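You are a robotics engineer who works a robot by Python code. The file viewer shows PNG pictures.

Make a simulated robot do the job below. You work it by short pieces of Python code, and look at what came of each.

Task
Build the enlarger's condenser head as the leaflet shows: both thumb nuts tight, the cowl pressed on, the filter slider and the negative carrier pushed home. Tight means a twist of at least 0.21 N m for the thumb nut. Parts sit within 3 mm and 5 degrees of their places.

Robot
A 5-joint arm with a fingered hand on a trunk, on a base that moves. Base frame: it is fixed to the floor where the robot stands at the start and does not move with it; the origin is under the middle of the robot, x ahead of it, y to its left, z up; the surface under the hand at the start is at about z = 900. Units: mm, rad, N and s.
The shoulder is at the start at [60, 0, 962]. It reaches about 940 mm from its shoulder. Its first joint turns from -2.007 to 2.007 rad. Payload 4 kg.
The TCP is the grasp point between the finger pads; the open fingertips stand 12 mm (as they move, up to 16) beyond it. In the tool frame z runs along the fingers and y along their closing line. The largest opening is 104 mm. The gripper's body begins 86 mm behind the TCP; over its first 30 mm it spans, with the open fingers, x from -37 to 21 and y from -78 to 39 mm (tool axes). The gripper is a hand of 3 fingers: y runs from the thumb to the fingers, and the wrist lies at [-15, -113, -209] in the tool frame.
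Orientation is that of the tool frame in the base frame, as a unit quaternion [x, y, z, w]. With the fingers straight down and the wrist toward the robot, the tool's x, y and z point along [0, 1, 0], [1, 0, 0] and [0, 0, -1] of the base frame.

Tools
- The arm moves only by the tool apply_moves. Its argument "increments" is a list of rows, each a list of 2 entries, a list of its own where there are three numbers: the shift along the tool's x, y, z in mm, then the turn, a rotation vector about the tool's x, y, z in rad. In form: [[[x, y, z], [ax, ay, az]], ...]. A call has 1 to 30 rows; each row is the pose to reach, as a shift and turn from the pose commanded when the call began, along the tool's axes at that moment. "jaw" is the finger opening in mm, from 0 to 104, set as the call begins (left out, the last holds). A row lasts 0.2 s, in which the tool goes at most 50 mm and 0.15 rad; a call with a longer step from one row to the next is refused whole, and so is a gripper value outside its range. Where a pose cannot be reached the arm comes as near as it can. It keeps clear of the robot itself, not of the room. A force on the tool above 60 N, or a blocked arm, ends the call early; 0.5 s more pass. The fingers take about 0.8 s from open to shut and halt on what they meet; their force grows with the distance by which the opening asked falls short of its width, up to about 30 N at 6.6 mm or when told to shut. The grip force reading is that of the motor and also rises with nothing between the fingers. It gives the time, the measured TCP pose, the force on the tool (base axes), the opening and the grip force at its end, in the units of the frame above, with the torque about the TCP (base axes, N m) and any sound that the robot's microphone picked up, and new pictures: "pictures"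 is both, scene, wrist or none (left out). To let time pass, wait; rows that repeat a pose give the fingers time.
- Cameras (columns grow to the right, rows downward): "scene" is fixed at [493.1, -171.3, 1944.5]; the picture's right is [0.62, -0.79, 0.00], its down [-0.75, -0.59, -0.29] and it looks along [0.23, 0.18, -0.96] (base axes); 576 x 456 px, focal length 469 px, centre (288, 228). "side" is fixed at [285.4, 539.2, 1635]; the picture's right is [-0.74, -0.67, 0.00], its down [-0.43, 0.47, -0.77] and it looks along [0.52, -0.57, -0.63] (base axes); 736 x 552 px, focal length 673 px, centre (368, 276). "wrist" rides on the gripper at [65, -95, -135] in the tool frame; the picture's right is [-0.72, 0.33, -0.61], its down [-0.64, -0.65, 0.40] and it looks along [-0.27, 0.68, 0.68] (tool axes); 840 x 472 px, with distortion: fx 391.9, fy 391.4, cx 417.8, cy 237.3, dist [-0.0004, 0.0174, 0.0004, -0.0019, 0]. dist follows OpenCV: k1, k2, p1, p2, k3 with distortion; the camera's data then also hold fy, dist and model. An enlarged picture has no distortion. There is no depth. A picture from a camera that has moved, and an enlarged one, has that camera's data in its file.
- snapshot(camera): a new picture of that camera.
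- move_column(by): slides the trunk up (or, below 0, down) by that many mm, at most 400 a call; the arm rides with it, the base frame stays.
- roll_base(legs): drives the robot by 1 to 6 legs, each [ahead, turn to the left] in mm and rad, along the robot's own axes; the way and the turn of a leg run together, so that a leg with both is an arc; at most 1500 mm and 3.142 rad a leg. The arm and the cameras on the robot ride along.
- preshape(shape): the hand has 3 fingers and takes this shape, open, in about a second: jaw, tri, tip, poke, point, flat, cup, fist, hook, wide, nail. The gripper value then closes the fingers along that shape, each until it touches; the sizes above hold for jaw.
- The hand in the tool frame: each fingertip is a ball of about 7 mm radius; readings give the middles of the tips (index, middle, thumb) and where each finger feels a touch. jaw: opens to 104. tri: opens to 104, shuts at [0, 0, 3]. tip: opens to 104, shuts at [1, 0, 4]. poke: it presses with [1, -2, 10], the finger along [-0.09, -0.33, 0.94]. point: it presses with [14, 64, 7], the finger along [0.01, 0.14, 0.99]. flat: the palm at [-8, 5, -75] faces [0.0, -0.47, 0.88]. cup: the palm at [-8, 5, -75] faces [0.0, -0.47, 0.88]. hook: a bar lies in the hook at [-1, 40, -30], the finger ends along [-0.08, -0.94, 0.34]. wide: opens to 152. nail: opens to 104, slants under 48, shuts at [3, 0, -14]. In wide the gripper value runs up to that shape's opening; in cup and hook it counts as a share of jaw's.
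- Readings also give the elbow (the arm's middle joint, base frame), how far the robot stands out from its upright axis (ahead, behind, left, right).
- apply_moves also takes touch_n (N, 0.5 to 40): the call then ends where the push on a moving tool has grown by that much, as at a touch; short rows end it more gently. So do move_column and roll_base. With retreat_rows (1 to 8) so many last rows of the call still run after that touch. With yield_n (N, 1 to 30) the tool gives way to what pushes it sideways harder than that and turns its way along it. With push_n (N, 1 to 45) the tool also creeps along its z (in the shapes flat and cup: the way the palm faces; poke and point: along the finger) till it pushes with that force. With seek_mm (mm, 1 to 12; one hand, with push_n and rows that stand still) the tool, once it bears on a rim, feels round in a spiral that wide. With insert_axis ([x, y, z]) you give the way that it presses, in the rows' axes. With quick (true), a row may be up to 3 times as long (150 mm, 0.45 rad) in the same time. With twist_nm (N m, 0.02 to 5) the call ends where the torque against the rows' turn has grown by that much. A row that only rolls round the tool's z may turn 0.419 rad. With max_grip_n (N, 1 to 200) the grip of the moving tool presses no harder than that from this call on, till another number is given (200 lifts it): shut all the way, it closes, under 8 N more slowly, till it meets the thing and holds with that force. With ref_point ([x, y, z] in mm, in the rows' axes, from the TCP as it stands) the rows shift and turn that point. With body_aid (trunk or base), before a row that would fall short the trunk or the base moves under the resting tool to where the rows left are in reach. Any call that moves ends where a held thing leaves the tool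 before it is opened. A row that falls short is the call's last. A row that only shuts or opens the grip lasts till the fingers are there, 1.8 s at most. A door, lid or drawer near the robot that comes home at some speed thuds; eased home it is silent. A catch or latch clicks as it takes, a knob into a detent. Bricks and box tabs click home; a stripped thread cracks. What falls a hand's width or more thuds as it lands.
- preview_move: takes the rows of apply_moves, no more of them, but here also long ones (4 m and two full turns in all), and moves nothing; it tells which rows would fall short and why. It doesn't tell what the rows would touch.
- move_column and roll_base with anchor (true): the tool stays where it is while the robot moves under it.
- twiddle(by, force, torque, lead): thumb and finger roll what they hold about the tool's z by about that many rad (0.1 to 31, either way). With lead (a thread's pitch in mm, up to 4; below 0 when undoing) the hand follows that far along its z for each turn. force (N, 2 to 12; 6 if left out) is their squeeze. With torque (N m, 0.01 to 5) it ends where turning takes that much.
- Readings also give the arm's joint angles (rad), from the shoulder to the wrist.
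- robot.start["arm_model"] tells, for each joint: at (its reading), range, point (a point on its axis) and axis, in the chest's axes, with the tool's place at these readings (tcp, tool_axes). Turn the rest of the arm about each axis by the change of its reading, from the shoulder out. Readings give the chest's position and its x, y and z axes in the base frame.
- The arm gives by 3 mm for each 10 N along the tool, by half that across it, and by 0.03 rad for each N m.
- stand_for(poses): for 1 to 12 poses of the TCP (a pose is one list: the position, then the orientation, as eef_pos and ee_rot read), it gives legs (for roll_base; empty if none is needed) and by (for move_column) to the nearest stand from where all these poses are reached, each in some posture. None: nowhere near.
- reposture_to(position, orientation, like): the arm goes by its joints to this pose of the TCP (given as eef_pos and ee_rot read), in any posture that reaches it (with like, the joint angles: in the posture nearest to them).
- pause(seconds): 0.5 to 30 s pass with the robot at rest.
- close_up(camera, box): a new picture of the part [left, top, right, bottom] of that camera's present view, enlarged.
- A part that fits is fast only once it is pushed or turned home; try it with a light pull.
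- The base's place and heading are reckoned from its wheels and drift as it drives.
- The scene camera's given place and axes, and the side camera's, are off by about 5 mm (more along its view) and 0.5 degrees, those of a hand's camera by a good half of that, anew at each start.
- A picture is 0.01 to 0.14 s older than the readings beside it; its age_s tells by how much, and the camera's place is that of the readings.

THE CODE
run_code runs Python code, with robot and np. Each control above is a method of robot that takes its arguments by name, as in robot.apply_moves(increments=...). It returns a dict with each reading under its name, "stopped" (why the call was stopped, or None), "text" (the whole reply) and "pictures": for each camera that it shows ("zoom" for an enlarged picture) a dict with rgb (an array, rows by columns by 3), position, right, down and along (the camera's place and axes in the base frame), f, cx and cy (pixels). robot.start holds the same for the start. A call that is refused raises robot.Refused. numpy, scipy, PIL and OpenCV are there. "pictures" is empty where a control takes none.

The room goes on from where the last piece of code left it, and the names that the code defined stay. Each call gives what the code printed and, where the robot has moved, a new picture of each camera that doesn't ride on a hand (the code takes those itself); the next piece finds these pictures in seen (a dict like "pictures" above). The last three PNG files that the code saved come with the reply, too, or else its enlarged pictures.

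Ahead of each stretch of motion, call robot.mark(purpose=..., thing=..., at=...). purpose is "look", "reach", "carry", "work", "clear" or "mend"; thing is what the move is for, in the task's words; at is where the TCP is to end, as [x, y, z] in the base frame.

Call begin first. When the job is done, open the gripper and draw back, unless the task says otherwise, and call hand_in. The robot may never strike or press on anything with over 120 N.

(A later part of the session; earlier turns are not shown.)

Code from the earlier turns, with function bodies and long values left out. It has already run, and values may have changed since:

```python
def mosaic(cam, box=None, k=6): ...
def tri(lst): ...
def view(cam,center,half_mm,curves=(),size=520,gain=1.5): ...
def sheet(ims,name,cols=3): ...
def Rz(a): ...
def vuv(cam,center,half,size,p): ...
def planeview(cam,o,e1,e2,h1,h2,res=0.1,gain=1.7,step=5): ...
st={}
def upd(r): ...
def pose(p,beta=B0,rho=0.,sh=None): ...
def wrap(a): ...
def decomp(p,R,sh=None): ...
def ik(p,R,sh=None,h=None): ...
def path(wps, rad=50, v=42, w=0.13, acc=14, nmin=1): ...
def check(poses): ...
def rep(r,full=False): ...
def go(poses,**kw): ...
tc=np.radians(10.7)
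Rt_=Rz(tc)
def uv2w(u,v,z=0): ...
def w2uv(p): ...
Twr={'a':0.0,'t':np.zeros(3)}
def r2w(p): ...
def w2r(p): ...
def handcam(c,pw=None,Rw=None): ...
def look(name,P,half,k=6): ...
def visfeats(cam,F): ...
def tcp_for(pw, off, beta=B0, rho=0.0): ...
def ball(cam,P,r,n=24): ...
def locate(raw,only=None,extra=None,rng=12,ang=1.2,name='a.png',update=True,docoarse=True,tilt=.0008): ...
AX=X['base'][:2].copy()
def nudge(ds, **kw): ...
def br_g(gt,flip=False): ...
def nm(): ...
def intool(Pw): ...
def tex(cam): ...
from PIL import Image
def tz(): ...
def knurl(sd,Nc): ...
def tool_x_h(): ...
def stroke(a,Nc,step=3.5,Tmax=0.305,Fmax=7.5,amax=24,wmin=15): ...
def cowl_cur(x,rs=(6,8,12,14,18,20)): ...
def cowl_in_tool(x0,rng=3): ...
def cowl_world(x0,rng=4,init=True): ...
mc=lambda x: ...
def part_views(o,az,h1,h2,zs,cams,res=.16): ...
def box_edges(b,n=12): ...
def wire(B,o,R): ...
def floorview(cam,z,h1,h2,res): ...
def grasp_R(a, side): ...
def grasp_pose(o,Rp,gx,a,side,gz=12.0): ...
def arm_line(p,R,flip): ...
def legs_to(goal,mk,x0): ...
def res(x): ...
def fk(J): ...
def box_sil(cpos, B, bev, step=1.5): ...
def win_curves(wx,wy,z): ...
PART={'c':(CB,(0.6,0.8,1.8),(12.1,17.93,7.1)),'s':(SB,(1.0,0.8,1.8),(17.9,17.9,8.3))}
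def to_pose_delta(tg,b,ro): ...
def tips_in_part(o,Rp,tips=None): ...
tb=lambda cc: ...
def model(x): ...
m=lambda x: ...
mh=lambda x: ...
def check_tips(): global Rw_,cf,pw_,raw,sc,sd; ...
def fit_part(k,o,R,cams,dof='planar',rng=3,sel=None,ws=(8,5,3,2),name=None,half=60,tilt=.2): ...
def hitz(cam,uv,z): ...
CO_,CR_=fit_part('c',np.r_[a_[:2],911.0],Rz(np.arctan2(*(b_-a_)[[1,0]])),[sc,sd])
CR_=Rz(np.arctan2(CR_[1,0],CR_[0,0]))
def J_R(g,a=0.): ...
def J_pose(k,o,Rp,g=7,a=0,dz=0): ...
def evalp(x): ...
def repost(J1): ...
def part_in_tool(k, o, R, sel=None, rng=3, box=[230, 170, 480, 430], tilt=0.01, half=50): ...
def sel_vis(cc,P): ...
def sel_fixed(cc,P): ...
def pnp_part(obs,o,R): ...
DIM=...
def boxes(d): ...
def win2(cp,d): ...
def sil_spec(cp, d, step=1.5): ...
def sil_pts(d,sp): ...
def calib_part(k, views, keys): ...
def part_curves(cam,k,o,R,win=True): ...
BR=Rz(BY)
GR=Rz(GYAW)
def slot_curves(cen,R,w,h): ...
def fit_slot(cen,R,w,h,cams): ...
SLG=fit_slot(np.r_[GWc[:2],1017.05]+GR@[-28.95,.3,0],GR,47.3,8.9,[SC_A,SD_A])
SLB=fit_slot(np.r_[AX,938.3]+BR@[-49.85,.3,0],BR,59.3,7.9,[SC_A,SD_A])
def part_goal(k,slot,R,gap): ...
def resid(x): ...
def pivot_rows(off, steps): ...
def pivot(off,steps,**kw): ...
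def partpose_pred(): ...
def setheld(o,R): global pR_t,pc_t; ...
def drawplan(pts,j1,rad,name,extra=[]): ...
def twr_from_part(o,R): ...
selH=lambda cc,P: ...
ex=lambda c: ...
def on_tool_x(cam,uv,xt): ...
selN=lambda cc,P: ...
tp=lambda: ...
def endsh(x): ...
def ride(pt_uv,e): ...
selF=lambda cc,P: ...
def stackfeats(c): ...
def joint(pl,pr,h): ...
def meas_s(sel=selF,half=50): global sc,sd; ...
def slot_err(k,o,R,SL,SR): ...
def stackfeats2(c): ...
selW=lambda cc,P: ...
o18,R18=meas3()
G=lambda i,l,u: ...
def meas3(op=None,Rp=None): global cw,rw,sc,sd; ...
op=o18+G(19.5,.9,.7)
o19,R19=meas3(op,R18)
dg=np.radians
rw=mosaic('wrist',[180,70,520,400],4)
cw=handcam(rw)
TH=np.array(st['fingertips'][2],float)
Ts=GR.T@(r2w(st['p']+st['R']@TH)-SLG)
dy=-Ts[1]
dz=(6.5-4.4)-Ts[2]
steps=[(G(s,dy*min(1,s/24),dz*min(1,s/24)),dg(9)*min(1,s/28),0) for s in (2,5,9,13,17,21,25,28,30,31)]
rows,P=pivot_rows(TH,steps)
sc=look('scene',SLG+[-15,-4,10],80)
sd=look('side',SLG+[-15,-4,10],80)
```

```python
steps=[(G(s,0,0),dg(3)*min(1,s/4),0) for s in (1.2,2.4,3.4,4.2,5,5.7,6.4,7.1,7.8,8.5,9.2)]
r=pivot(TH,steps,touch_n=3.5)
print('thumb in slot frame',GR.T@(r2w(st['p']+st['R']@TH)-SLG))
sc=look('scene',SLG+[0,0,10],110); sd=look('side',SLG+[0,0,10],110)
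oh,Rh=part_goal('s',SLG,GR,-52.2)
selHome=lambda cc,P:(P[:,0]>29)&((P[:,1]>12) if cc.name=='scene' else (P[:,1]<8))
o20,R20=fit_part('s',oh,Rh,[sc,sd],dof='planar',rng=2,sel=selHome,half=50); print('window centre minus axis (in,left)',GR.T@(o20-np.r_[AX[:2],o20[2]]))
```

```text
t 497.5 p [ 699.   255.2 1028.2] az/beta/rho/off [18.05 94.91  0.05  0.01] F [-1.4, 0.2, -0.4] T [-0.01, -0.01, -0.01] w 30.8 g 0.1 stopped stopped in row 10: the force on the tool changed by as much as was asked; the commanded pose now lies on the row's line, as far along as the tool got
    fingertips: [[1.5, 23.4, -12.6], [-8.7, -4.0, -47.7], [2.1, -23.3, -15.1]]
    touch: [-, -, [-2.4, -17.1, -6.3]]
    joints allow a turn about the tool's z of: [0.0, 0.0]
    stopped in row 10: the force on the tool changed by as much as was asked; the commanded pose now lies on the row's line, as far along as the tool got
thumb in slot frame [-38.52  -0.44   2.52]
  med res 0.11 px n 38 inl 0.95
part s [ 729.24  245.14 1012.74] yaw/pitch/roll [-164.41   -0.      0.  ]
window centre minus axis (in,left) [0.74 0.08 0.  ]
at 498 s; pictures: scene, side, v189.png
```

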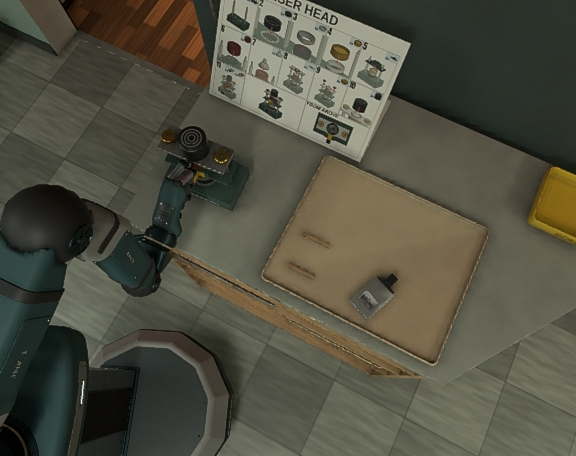

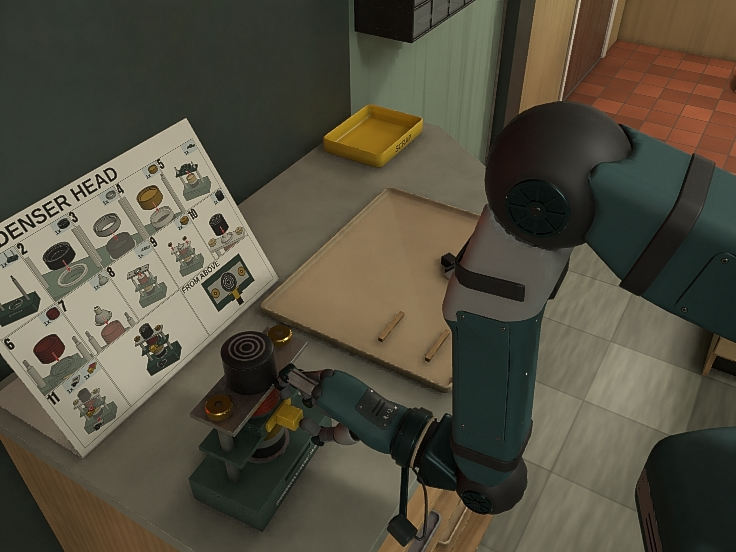

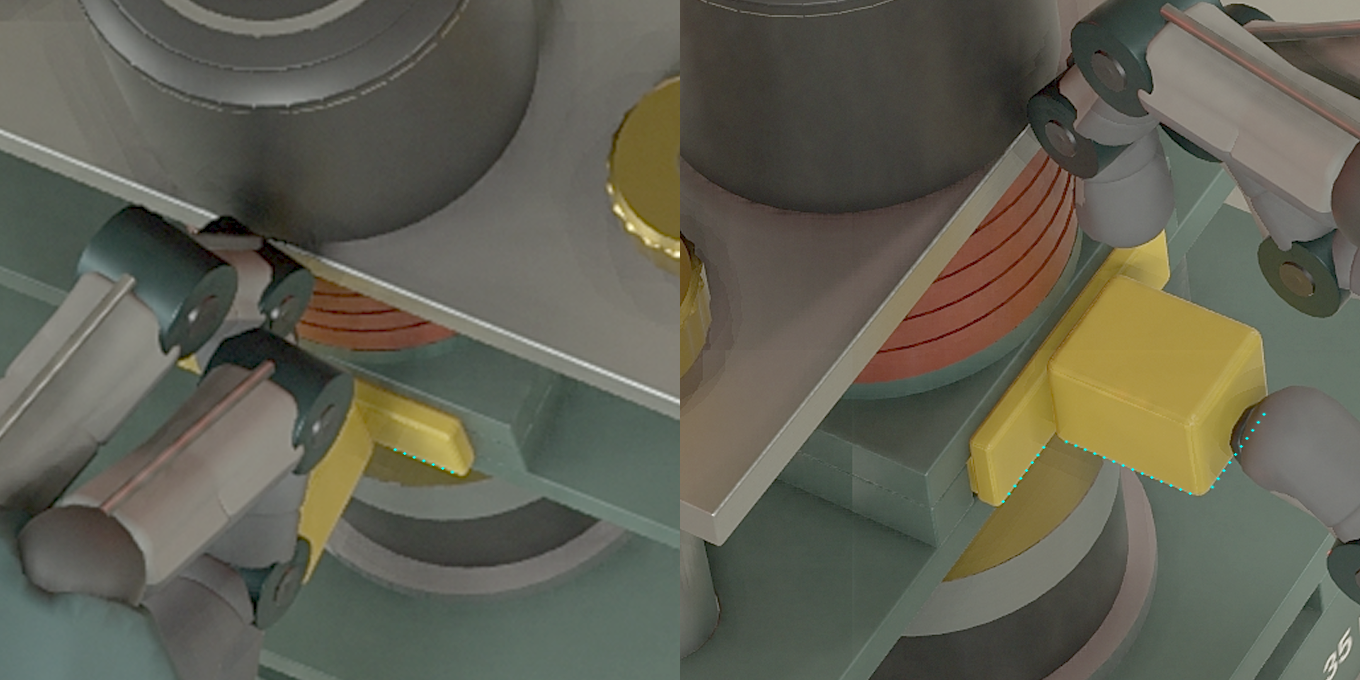

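```python
sc=look('scene',CO_+[40,-20,0],230,k=4)
scc=look('scene',CO_+CR_@[22,0,6],90); sdc=look('side',CO_+CR_@[22,0,6],90)
oc,Rc=fit_part('c',CO_,CR_,[scc],dof='planar',rng=2,half=80)
print(w2uv(oc))
```

```text
  med res 0.48 px n 263 inl 0.85
part c [ 726.24 -219.23  911.  ] yaw/pitch/roll [-11.26   0.     0.  ]
[ 672.91 -350.26  911.  ]
at 498 s; pictures: v190.png
```

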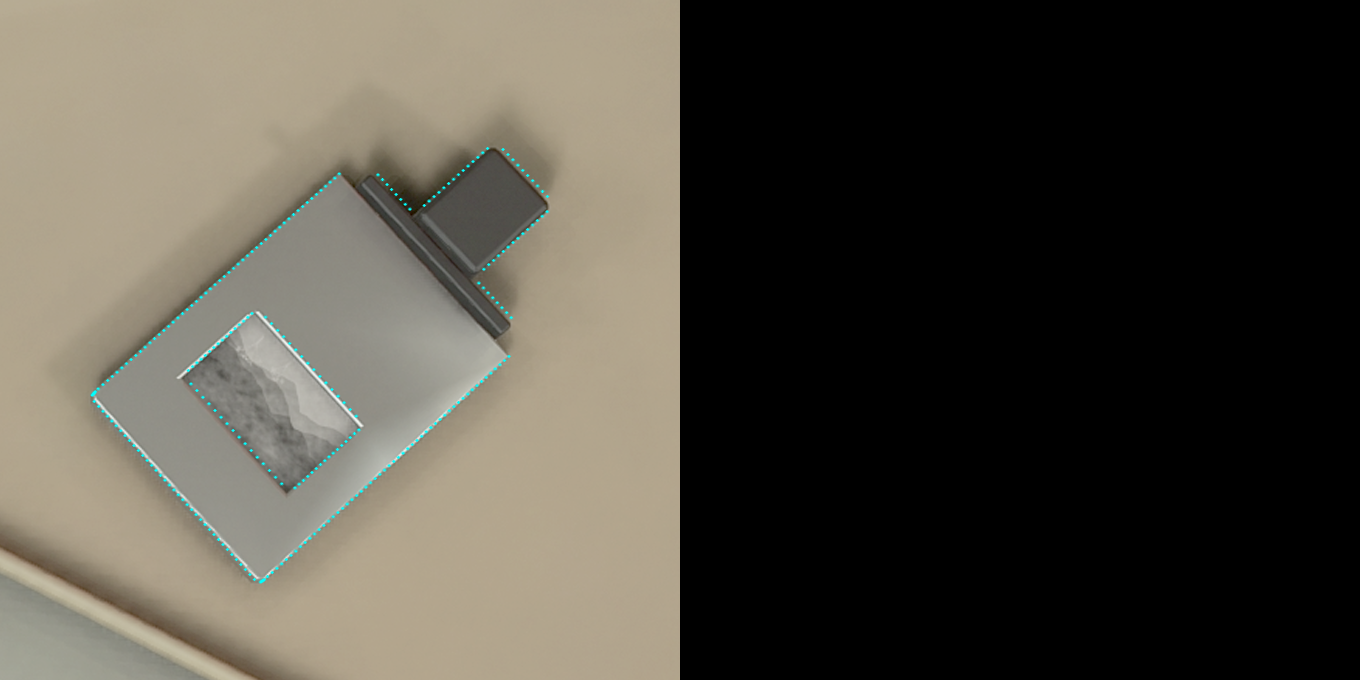

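```python
sc=look('scene',uv2w(760,-320,911),300,k=4)
eu=Rt_[:,0]; ev=Rt_[:,1]
im=planeview(sc,[0,0,911],-ev,eu,(60,600),(570,980),res=.5,step=25); Image.fromarray(im).save(nm())
print(DIM['c'],PART['c'])
```

```text
{'x0': np.float64(-30.6047868935619), 'x1': np.float64(50.41072829387794), 'w': np.float64(28.67568520847439), 't': np.float64(7.966728719953089), 'x2': np.float64(53.94889294211764), 'wf': np.float64(23.92072882823173), 'hf': np.float64(14.787163287695721), 'x3': np.float64(79.89224858067546), 'wh': np.float64(9.965168074426273), 'hh': np.float64(18.083300957857492), 'wx': np.float64(12.13005546721028), 'wy': np.float64(18.05237667318132), 'dep': np.float64(0.5545460789254081), 'bp': 0.6, 'bh': 1.8} ([(-30, 50.3, 28.5, 0, 7), (50.3, 53.3, 24, 0, 15), (53.3, 79.3, 10, 0, 18)], (0.6, 0.8, 1.8), (12.1, 17.93, 7.1))
at 498 s; pictures: v191.png
```

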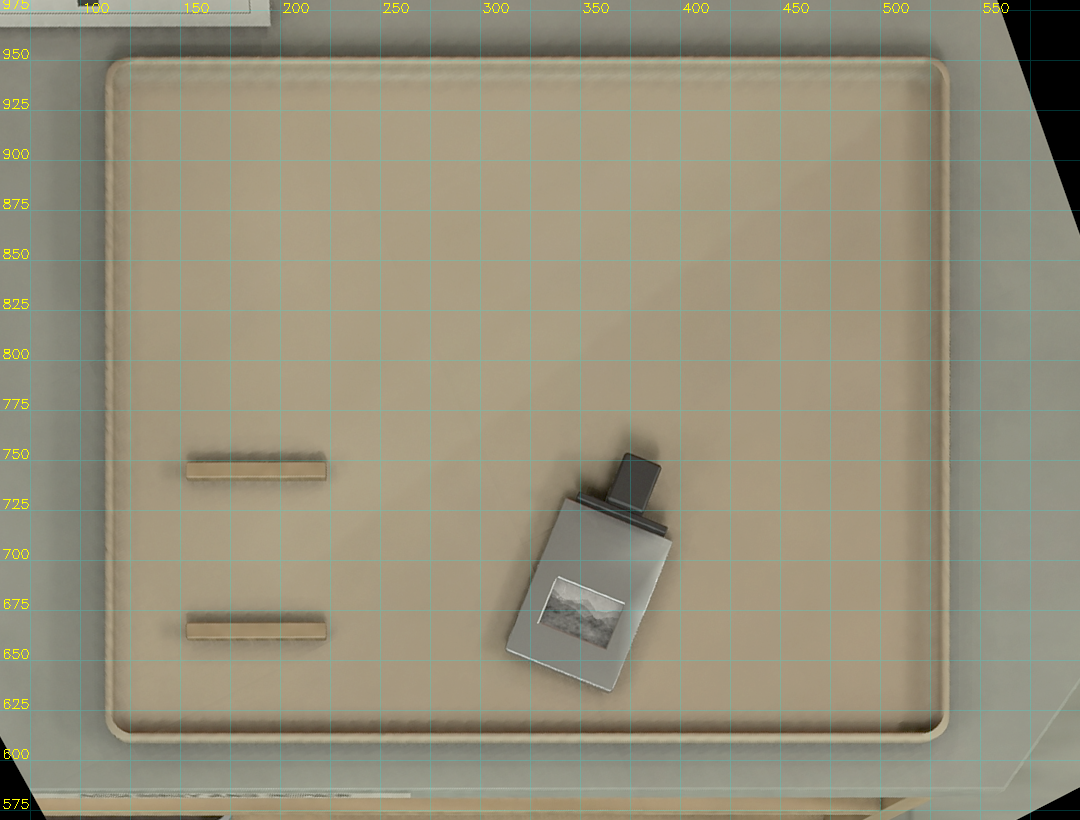

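```python
RF=6.3; HW=28.6
def R2(a): return np.array([[np.cos(a),-np.sin(a)],[np.sin(a),np.cos(a)]])
def push_step(o,th,f,df,xc,rho,mu):
    # o: window centre (uv), th: direction of part +x; finger centre f moves by df; pushes on the side y=+HW
    q=R2(-th)@(f+df-o); pen=HW+RF-q[1]
    if pen<=0 or q[0]<-30.5 or q[0]>50: return o,th,q
    v=R2(-th)@df; v=v*min(1,pen/max(-v[1],1e-9)) if v[1]<0 else np.array([0,-pen]); v[1]=-pen
    r=np.array([q[0]-xc,HW]); J=np.array([-r[1],r[0]]); M=np.eye(2)+np.outer(J,J)/rho**2
    F=np.linalg.solve(M,v)
    if F[1]>=0 or abs(F[0])>-mu*F[1]:
        F=np.array([np.sign(F[0])*mu,-1.]); F*=v[1]/(M@F)[1]
    w=J@F/rho**2; c=o+R2(th)@[xc,0]+R2(th)@F; th+=w
    return c-R2(th)@[xc,0],th,q
def push_sim(o,th,pth,xc,rho,mu):
    out=[]
    for a,b in zip(pth[:-1],pth[1:]):
        n=int(np.linalg.norm(b-a)/.5)+1
        for i in range(n): o,th,q=push_step(o,th,a+(b-a)*i/n,(b-a)/n,xc,rho,mu)
        out.append((*o,th,*q))
    return np.array(out)
def push_plan(o,th,f,turn,xc,rho,lean=0.,ds=4):
    pth=[f.copy()]; th0=th
    while th-th0<turn:
        q=R2(-th)@(f-o); r=np.array([q[0]-xc,HW]); J=np.array([-r[1],r[0]]); M=np.eye(2)+np.outer(J,J)/rho**2
        v=R2(th)@(M@[lean,-1.]); v*=.5/np.linalg.norm(v)
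        o,th,_=push_step(o,th,f,v,xc,rho,.45); f=f+v
        if np.linalg.norm(f-pth[-1])>=ds: pth.append(f.copy())
    pth.append(f.copy()); return np.array(pth),o,th
o0=w2uv(oc)[:2]; th0=np.radians(-11.26)-tc
f0=o0+R2(th0)@[-20,HW+RF]; print('start',f0)
for lean in (0,.15,.3):
    pth,oe,the=push_plan(o0,th0,f0,np.radians(166),22,40,lean)
    print('lean',lean,'len',round(np.linalg.norm(np.diff(pth,axis=0),axis=1).sum()),'umin',pth[:,0].min().round(0),'end finger',pth[-1].round(0),'end o',oe.round(0))
    for xc,rho,mu in ((22,40,.45),(15,33,.45),(28,33,.3),(15,50,.45),(28,50,.6),(22,45,.2)):
        S_=push_sim(o0,th0,pth,xc,rho,mu); cu=min((s[:2]+R2(s[2])@[-30.6,y])[0] for s in S_ for y in(-HW,HW))
        k=len(S_); print('   ',xc,rho,mu,'turn',np.degrees(S_[[k//4,k//2,-1],2]-th0).round(0),'contact x',S_[[k//4,k//2,-1],3].round(0),'min u',round(cu),'end',S_[-1,:2].round(0))
```

```text
start [ 667.41 -310.41]
lean 0 len 253 umin 646.0 end finger [ 785. -434.] end o [ 804. -405.]
    22 40 0.45 turn [ 46.  88. 166.] contact x [-15. -11.  -2.] min u 634 end [ 804. -405.]
    15 33 0.45 turn [ 54. 106. 198.] contact x [-14.  -9. -19.] min u 634 end [ 769. -398.]
    28 33 0.3 turn [ 52. 101. 189.] contact x [-15. -10. -22.] min u 634 end [ 771. -395.]
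    15 50 0.45 turn [34. 60. 73.] contact x [-16. -13.  26.] min u 632 end [ 796. -476.]
    28 50 0.6 turn [ 37.  69. 112.] contact x [-16. -13.  -0.] min u 632 end [ 820. -434.]
    22 45 0.2 turn [ 41.  76. 130.] contact x [-16. -12.   8.] min u 633 end [ 821. -430.]
lean 0.15 len 269 umin 650.0 end finger [ 806. -421.] end o [ 825. -391.]
    22 40 0.45 turn [ 47.  90. 166.] contact x [-15. -10.  -2.] min u 634 end [ 825. -391.]
    15 33 0.45 turn [ 55. 110. 209.] contact x [-14.  -8. -12.] min u 634 end [ 790. -388.]
    28 33 0.3 turn [ 54. 108. 201.] contact x [-14.  -9. -21.] min u 634 end [ 786. -386.]
    15 50 0.45 turn [34. 58. 61.] contact x [-16. -13.  56.] min u 633 end [ 785. -484.]
    28 50 0.6 turn [ 38.  70. 103.] contact x [-16. -12.  12.] min u 633 end [ 839. -438.]
    22 45 0.2 turn [ 42.  78. 111.] contact x [-16.  -8.  25.] min u 634 end [ 841. -446.]
lean 0.3 len 296 umin 655.0 end finger [ 835. -401.] end o [ 854. -371.]
    22 40 0.45 turn [ 47.  93. 166.] contact x [-15. -10.  -2.] min u 634 end [ 854. -371.]
    15 33 0.45 turn [ 56. 114. 222.] contact x [-14.  -8. -10.] min u 634 end [ 814. -371.]
    28 33 0.3 turn [ 58. 118. 216.] contact x [-11.  -5. -28.] min u 634 end [ 799. -374.]
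    15 50 0.45 turn [34. 55. 50.] contact x [-16.  -6.  98.] min u 633 end [ 771. -489.]
    28 50 0.6 turn [38. 70. 86.] contact x [-16. -12.  40.] min u 634 end [ 850. -451.]
    22 45 0.2 turn [43. 79. 79.] contact x [-11.   2.  75.] min u 634 end [ 821. -481.]
at 498 s; pictures: none, as the robot has not moved
```

```python
bp,rp=br_g(np.array([-.09,-.33,.94])/np.linalg.norm([-.09,-.33,.94])); print(np.degrees([bp,rp])); PK=np.array([1.6,.3,3.4])
pth,oe,the=push_plan(o0,th0,o0+R2(th0)@[-24,HW+RF],np.radians(166),22,40,-.08); print(pth[-1],oe,np.degrees(the))
tests={'push start':(uv2w(*pth[0],921),PK,bp,rp),'push far':(uv2w(*pth[-8],921),PK,bp,rp),
 'pick':(uv2w(*(oe+R2(the)@[44,0]),928),[1.6,24.8,-13.3],dg(48),0),
 'pre':(SLB+BR@[-82,0,13],[1.6,20,-13.3],dg(48),0),'home':(SLB+BR@[-39,0,3],TH,dg(95),0),'push0':(SLB+BR@[-66,0,3],TH,dg(85),0)}
for dz in (0,-60,-100):
    for k,(pw,off,b,ro) in tests.items():
        p=tcp_for(pw,off,b,ro); J,dd,_=ik(p,pose(p,b,ro),sh=st['sh']+[0,0,dz]); print(dz,k,J.round(2),round(dd))
```

```text
[56.5   6.19]
[ 769.73 -439.23] [ 785.17 -407.35] 144.35722161439028
0 push start [-0.51  1.14  1.73 -0.72  0.11] 507
0 push far [-0.43  1.41  1.01 -0.26  0.11] 644
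0 pick [-0.51  1.3   1.22 -0.22  0.  ] 611
0 pre [-1.21  0.95  2.25 -0.89  0.  ] 368
0 home [-1.21  1.42  1.91 -1.84  0.  ] 463
0 push0 [-1.21  1.31  2.05 -1.71  0.  ] 423
-60 push start [-0.51  0.98  1.83 -0.65  0.11] 483
-60 push far [-0.43  1.26  1.13 -0.24  0.11] 626
-60 pick [-0.51  1.15  1.33 -0.18  0.  ] 593
-60 pre [-1.21  0.75  2.33 -0.78  0.  ] 341
-60 home [-1.21  1.24  2.06 -1.82  0.  ] 421
-60 push0 [-1.21  1.13  2.2  -1.67  0.  ] 382
-100 push start [-0.51  0.88  1.88 -0.6   0.11] 471
-100 push far [-0.43  1.17  1.19 -0.2   0.11] 616
-100 pick [-0.51  1.06  1.38 -0.13  0.  ] 584
-100 pre [-1.21  0.61  2.38 -0.69  0.  ] 328
-100 home [-1.21  1.11  2.15 -1.78  0.  ] 395
-100 push0 [-1.21  1.    2.28 -1.62  0.  ] 358
at 498 s; pictures: none, as the robot has not moved
```

```python
f_start=o0+R2(th0)@[-23,HW+RF+4]
tg=tcp_for(uv2w(*f_start,921.5),PK,bp,rp)
az0,b0_,r0_,_=decomp(st['p'],st['R'])
w1=st['p']+Rz(-Twr['a'])@G(-50,-6,0)
robot.mark(purpose='reach',thing='negative carrier',at=tg.round(1).tolist())
P=path([np.r_[w1,dg(91),0],np.r_[w2r(uv2w(645,-60,1025)),dg(76),dg(2)],np.r_[w2r(uv2w(660,-270,1000)),dg(60),rp],np.r_[tg+[0,0,38],bp,rp]],rad=45,v=44,acc=10); assert check(P)
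print(np.array([np.r_[w2uv(r2w(q)),np.degrees(decomp(q,R_)[1])] for q,R_ in P]).round(0))
r=go(P)
r=upd(robot.preshape(shape='poke')); rep(r)
exc=lambda c:part_curves(c,'c',oc,Rc)
rw=mosaic('wrist',[120,100,620,460],3); sdc=look('side',oc+[0,0,40],110); scc=look('scene',oc+[0,0,40],110)
cw=handcam(rw)
Tw=[r2w(st['p']+st['R']@np.array(t,float)) for t in st['fingertips']]; print(tips_in_part(oc,Rc))
sheet([view(cc,oc+[0,0,30],85,[ball(cc,q,6.5) for q in Tw]+visfeats(cc,exc(cc)),680,2) for cc in (scc,sdc,cw)],nm(),2)
```

```text
rows 14 ok jmin [-1.2   0.91  1.8  -1.76  0.  ] jmax [-0.52  1.17  2.3  -0.68  0.11] dmax 491
[[ 709.   96. 1031.   94.]
 [ 691.   88. 1031.   92.]
 [ 671.   68. 1030.   89.]
 [ 660.   31. 1029.   85.]
 [ 653.  -11. 1027.   81.]
 [ 648.  -53. 1025.   77.]
 [ 648.  -95. 1021.   73.]
 [ 651. -138. 1016.   70.]
 [ 654. -180. 1011.   67.]
 [ 657. -222. 1006.   64.]
 [ 659. -260.  996.   61.]
 [ 662. -285.  982.   59.]
 [ 663. -299.  969.   57.]
 [ 664. -306.  962.   56.]]
t 500.7 p [ 754.8 -146.3  958.3] az/beta/rho/off [-21.14  56.29   6.37   0.03] F [0.1, 0.1, -0.3] T [-0.01, -0.01, 0.02] w 30.7 g 0.0 stopped None
    fingertips: [[1.5, 23.4, -12.6], [-8.7, -4.0, -47.7], [2.1, -23.3, -15.1]]
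    joints allow a turn about the tool's z of: [0.0, 0.0]
t 502.3 p [ 754.8 -146.1  958.4] az/beta/rho/off [-21.12  56.45   6.4    0.02] F [0.1, -0.2, -0.7] T [-0.04, -0.01, 0.0] w 0.1 g 0.1 stopped None
    fingertips: [[2.2, 5.4, 4.2], [-9.6, -3.4, -42.2], [11.6, 0.6, -38.5]]
[[-17.74  40.45  48.39]
 [-45.05  33.06  88.  ]
 [-33.65  51.74  87.81]]
at 502 s; pictures: scene, side, v192.png
```

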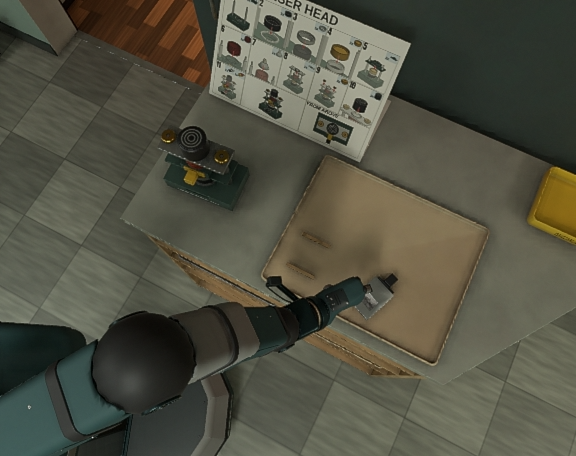

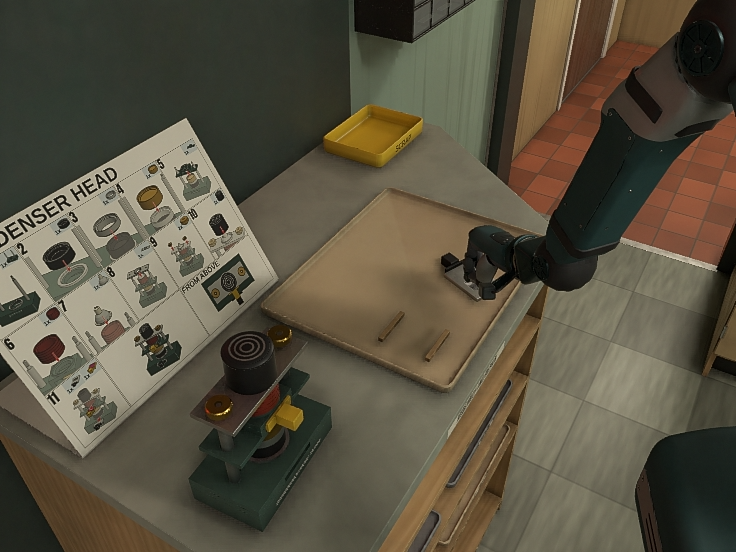

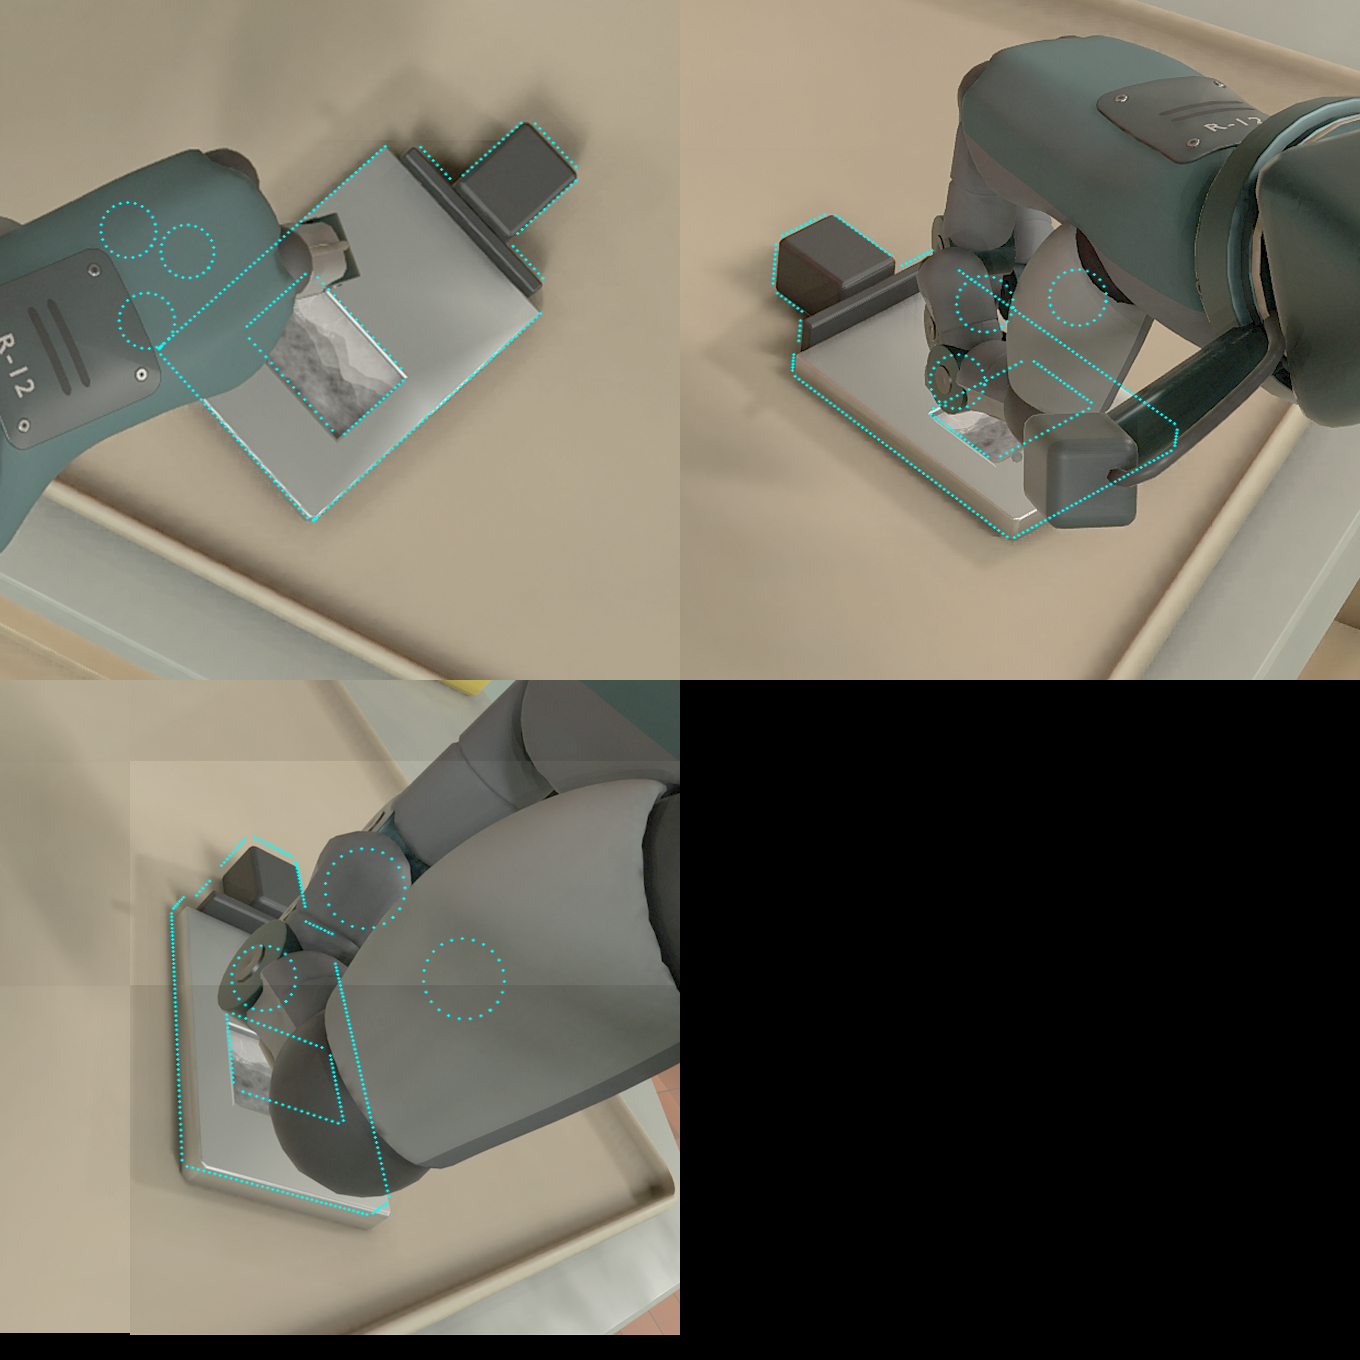

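```python
cen=oc+[0,0,30]
uvs={'IP':((265,378),(252,285)),'MCP':((347,418),(352,432))}
cw0=cw
def exv(c):
    out=[]
    for P in part_curves(c,'c',oc,Rc):
        Q=(P-oc)@Rc; k=((Q[:,1]>22)|((Q[:,0]<-28)&(Q[:,1]>-22))|((Q[:,0]>54)&(Q[:,1]>5))|(Q[:,0]>77))
        if k.sum()>3: out.append(P[k])
    return out
uvw={k:vuv(cw0,cen,85,680,v[1]) for k,v in uvs.items()}
cw=locate(rw,only=set(),extra=exv,rng=5,ang=.4,name=nm())
gt=np.array([-.09,-.33,.94]); FT=np.array(st['fingertips'][0],float)
for k,v in uvs.items():
    Pw=tri([(sdc,vuv(sdc,cen,85,680,v[0])),(cw,uvw[k])]); t=intool(Pw); print(k,t.round(1),'above fingertip centre %.1f'%(-(t-FT)@gt),'mm/px',np.linalg.norm(Pw-cw.pos)/np.linalg.norm(cen-cw.pos)/4)
print(tips_in_part(oc,Rc))
```

```text
coarse score 5.99 (median 4.67) a -0.40 d -2.0 -2.0 -2.0
  med res 0.38 px n 115 inl 0.90
  tool in world [ 711.79 -174.26  963.  ] minus predicted [1.87 0.73 1.65] rot world/robot deg [ 0.01  0.   -4.35]
IP [ 9.8 -1.6 -6.3] above fingertip centre 8.2 mm/px 0.18463033961773295
MCP [ 32.9 -59.2 -81. ] above fingertip centre 61.5 mm/px 0.07697058512066163
[[-16.06  41.59  50.04]
 [-43.31  33.97  89.65]
 [-32.05  52.74  89.46]]
at 502 s; pictures: v193.png
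```

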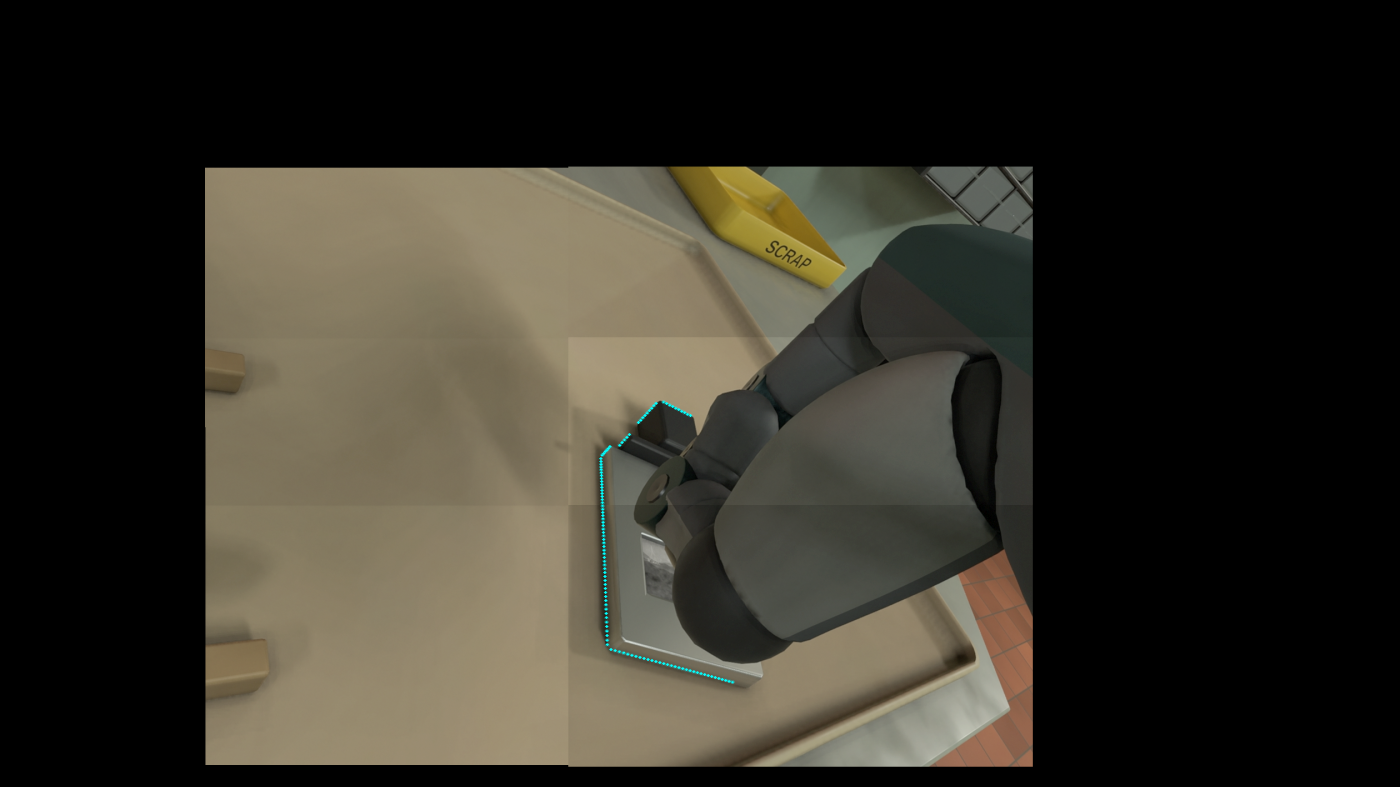

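```python
TT=np.array(st['fingertips'][2],float)
for k,xs in (('IP',(17,20,23)),('MCP',(4,8,12))):
    for xt in xs:
        t=on_tool_x(cw,uvw[k],xt); dist=np.linalg.norm(t-intool(cw.pos))
        print(k,t.round(1),'to tip %.1f'%np.linalg.norm(t-TT),'above fingertip centre %.1f'%(-(t-FT)@gt),'radius for 80px %.1f'%(80*dist/np.linalg.norm(cen-cw.pos)/4))
```

```text
IP [ 17.  -14.2 -23. ] to tip 22.1 above fingertip centre 20.4 radius for 80px 12.8
IP [ 20.  -19.5 -30.2] to tip 23.4 above fingertip centre 25.7 radius for 80px 11.9
IP [ 23.  -24.9 -37.3] to tip 27.9 above fingertip centre 30.9 radius for 80px 11.1
MCP [  4.  -38.  -44.2] to tip 39.7 above fingertip centre 31.4 radius for 80px 10.7
MCP [  8.  -41.9 -50.2] to tip 44.2 above fingertip centre 36.1 radius for 80px 10.0
MCP [ 12.  -45.8 -56.2] to tip 49.6 above fingertip centre 40.8 radius for 80px 9.3
at 502 s; pictures: none, as the robot has not moved
```

```python
FT=np.array(st['fingertips'][0],float)
def tip_uv(): return w2uv(r2w(st['p']+st['R']@FT))
def tip_path(pts,v=20,acc=7,rad=6):
    return path([np.r_[tcp_for(uv2w(*q),FT,bp,rp),bp,rp] for q in pts],rad=rad,v=v,acc=acc)
ZP=921.2
fa=o0+R2(th0)@[-23,HW+RF+4]; fb=o0+R2(th0)@[-23,HW+RF]
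P=tip_path([(*fa,940),(*fa,ZP)],v=16,acc=6); assert check(P); r=go(P); print(tip_uv())
assert abs(st['ft_force'][2])<3
pth,oe,the=push_plan(o0,th0,fb,np.radians(45),22,40,-.08,ds=9)
robot.mark(purpose='work',thing='negative carrier',at=tcp_for(uv2w(770,-439,ZP),FT,bp,rp).round(1).tolist())
P=tip_path([(*q,ZP) for q in pth],v=14,acc=4,rad=3); assert check(P); r=go(P); print(tip_uv(),pth[-1])
def meas_c(og_uv,thg,rng=6,show=True):
    global scc,sdc
    og=uv2w(*og_uv,911); Rg=Rz(thg+tc); scc=look('scene',og+Rg@[22,0,6],110); sdc=look('side',og+Rg@[22,0,6],110)
    return og,Rg
og,Rg=meas_c(oe,the)
sheet([view(cc,og+Rg@[22,0,6],90,visfeats(cc,part_curves(cc,'c',og,Rg)),680,2) for cc in (scc,sdc)],nm(),2)
```

```text
rows 5 ok jmin [-0.52  1.05  1.75 -0.74  0.11] jmax [-0.52  1.14  1.79 -0.69  0.11] dmax 502
t 503.8 p [ 748.  -148.8  915.7] az/beta/rho/off [-21.6   56.4    6.06   0.14] F [0.6, -0.4, 0.2] T [-0.05, -0.01, 0.01] w 0.1 g 0.1 stopped None
    fingertips: [[1.1, -1.6, 3.3], [-9.6, -4.3, -46.5], [5.6, -3.0, -40.7]]
    joints allow a turn about the tool's z of: [0.0, 0.0]
[ 666.29 -306.55  918.32]
rows 8 ok jmin [-0.51  1.14  1.68 -0.74  0.11] jmax [-0.42  1.16  1.75 -0.69  0.11] dmax 519
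t 505.9 p [ 739.2 -216.9  919.1] az/beta/rho/off [-27.47  56.77   6.32  -0.09] F [-0.1, 0.2, 0.7] T [0.0, -0.03, -0.02] w 0.1 g 0.1 stopped None
    fingertips: [[2.5, -0.2, 3.2], [-9.6, -4.3, -46.5], [5.6, -3.0, -40.7]]
    touch: [[-2.8, 4.2, 8.4], -, -]
    joints allow a turn about the tool's z of: [0.0, 0.0]
[ 639.83 -370.73  921.77] [ 640.92 -369.62]
at 506 s; pictures: scene, side, v194.png
```

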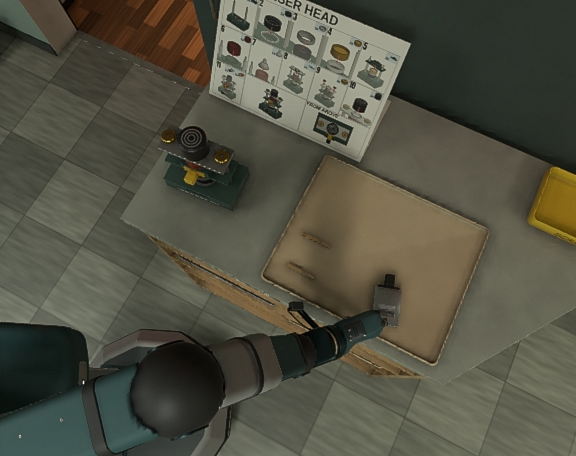

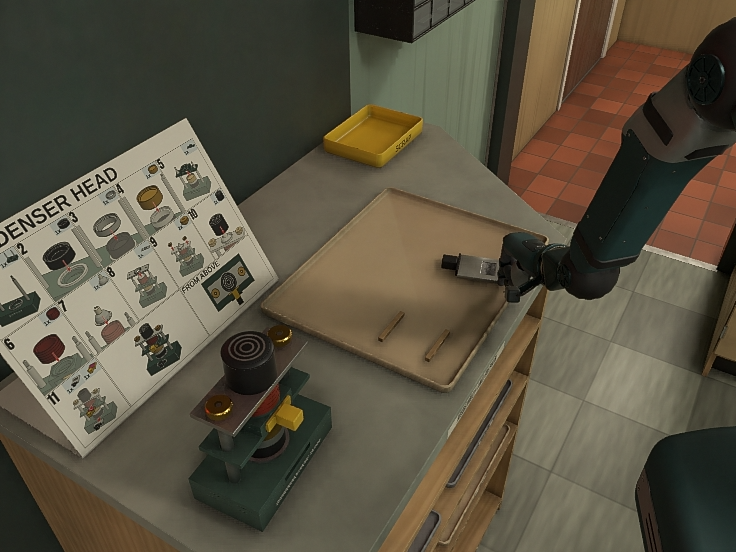

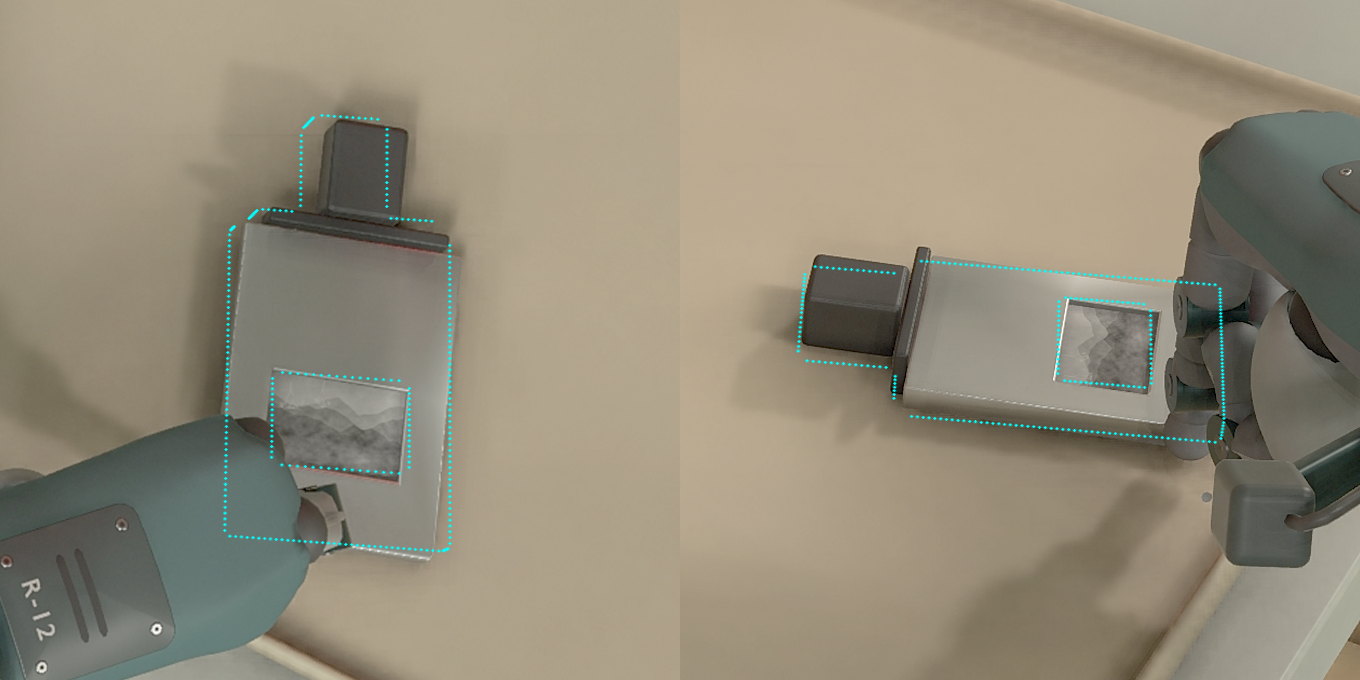

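```python
FT=np.array([1.8,-.8,3.3])
def fit_c(og,Rg,sel,rng=4):
    o,R=fit_part('c',og,Rg,[scc,sdc],dof='planar',rng=rng,sel=sel,half=80)
    th=np.arctan2(R[1,0],R[0,0])-tc; q=R2(-th)@(tip_uv()[:2]-w2uv(o)[:2]); print('uv',w2uv(o),'turned %.1f'%np.degrees(wrap(th-th0-1.5)+1.5),'finger in part',q,'z',tip_uv()[2])
    return o,R,w2uv(o)[:2],th
Rg2=Rz(np.radians(-5))@Rg
oc1,Rc1,u1_,t1_=fit_c(og+Rt_@[-1.5,-1,0],Rg2,lambda cc,P:(P[:,0]>-8)|((P[:,1]<0)&(cc.name=='scene')))
done=np.vstack([fb-[5.2,-3.1]*np.array([0,0]),pth]); 
for xc,rho in ((22,40),(22,44),(22,47),(18,44),(26,48)):
    S_=push_sim(o0,th0,pth,xc,rho,.45); print(xc,rho,S_[-1,:2].round(1),np.degrees(S_[-1,2]-th0).round(1),S_[-1,3:].round(1))
```

```text
med res 0.26 px n 410 inl 0.83
part c [ 731.33 -262.3   910.86] yaw/pitch/roll [28.43  0.01  0.01]
uv [ 669.91 -393.53  910.86] turned 39.7 finger in part [-24.67  36.26] z 920.5050721093236
22 40 [ 671.3 -394.6] 45.2 [-18.1  34.9]
22 44 [ 670.1 -396.3] 41.5 [-18.5  34.9]
22 47 [ 669.1 -397.5] 39.0 [-18.8  34.9]
18 44 [ 670.  -396.4] 41.4 [-18.5  34.9]
26 48 [ 668.8 -397.8] 38.3 [-18.9  34.9]
at 506 s; pictures: v195.png
```

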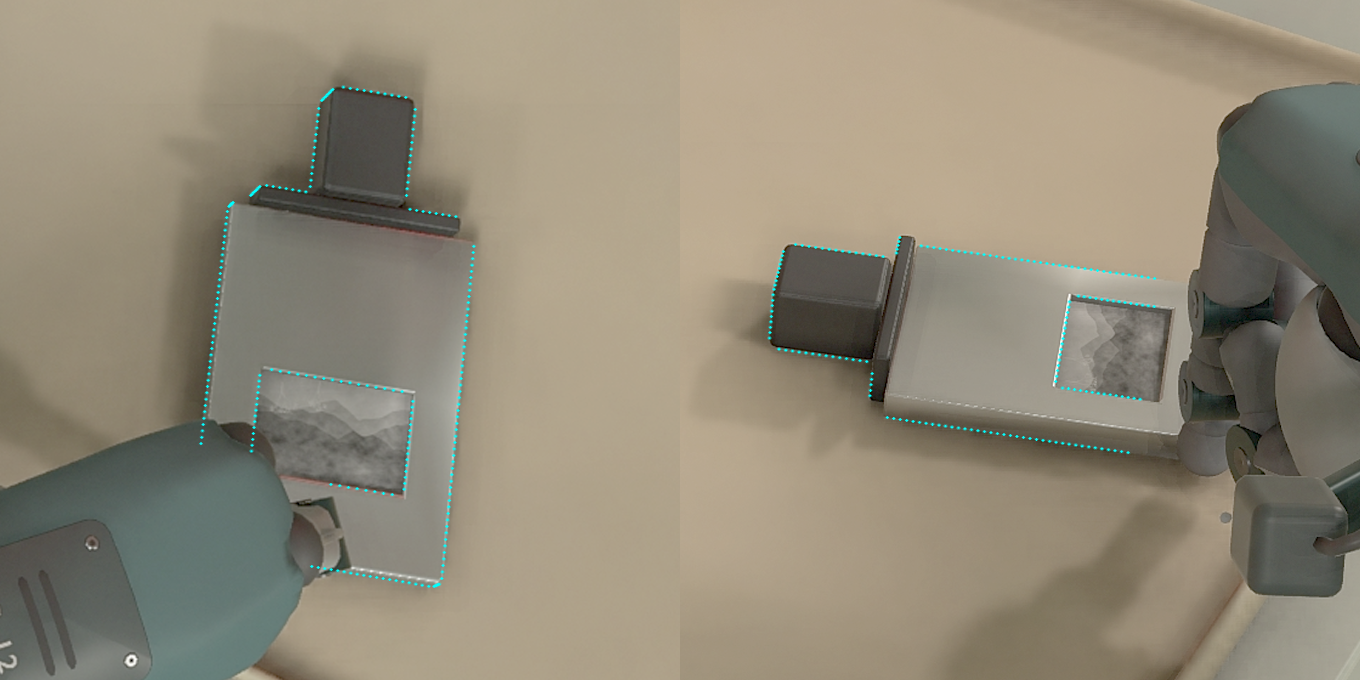

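```python
f1=u1_+R2(t1_)@[-24.7,HW+RF]; offs=tip_uv()[:2]-f1; print(offs)
full,oe,the=push_plan(u1_,t1_,f1,np.radians(127),22,44,-.03,ds=9); print('whole rest ends',oe,full[-1],'vmin',full[:,1].min())
pth,oe,the=push_plan(u1_,t1_,f1,np.radians(75),22,44,-.03,ds=9)
for xc,rho in ((22,40),(22,48)): S_=push_sim(u1_,t1_,pth,xc,rho,.45); print(np.degrees(S_[-1,2]-t1_),S_[-1,3:],S_[:,3].min())
P=tip_path([(*(q+offs*.5),ZP-.3) for q in pth[1:]],v=18,acc=5,rad=3); assert check(P); r=go(P); print(tip_uv(),pth[-1])
og,Rg=meas_c(oe,the)
sheet([view(cc,og+Rg@[22,0,6],90,visfeats(cc,part_curves(cc,'c',og,Rg)),680,2) for cc in (scc,sdc)],nm(),2)
```

```text
[-0.39  1.31]
whole rest ends [ 794.15 -409.21] [ 783.1  -444.07] vmin -462.0513781734642
82.24792576020565 [-16.11  34.46] -24.2426464066044
68.42622461791358 [-17.46  34.42] -24.32114081438155
rows 10 ok jmin [-0.41  1.17  1.17 -0.68  0.11] jmax [-0.37  1.35  1.67 -0.36  0.11] dmax 620
t 508.3 p [ 828.6 -287.7  920.8] az/beta/rho/off [-29.12  56.38   6.16   0.04] F [0.4, 0.0, 0.6] T [0.01, 0.01, 0.01] w 0.1 g 0.0 stopped None
    fingertips: [[1.6, -1.1, 1.3], [-9.6, -4.3, -46.5], [5.6, -3.0, -40.7]]
    touch: [[5.1, 3.3, 9.2], -, -]
    joints allow a turn about the tool's z of: [0.0, 0.0]
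[ 703.33 -458.12  922.2 ] [ 702.31 -458.52]
at 508 s; pictures: scene, side, v196.png
```

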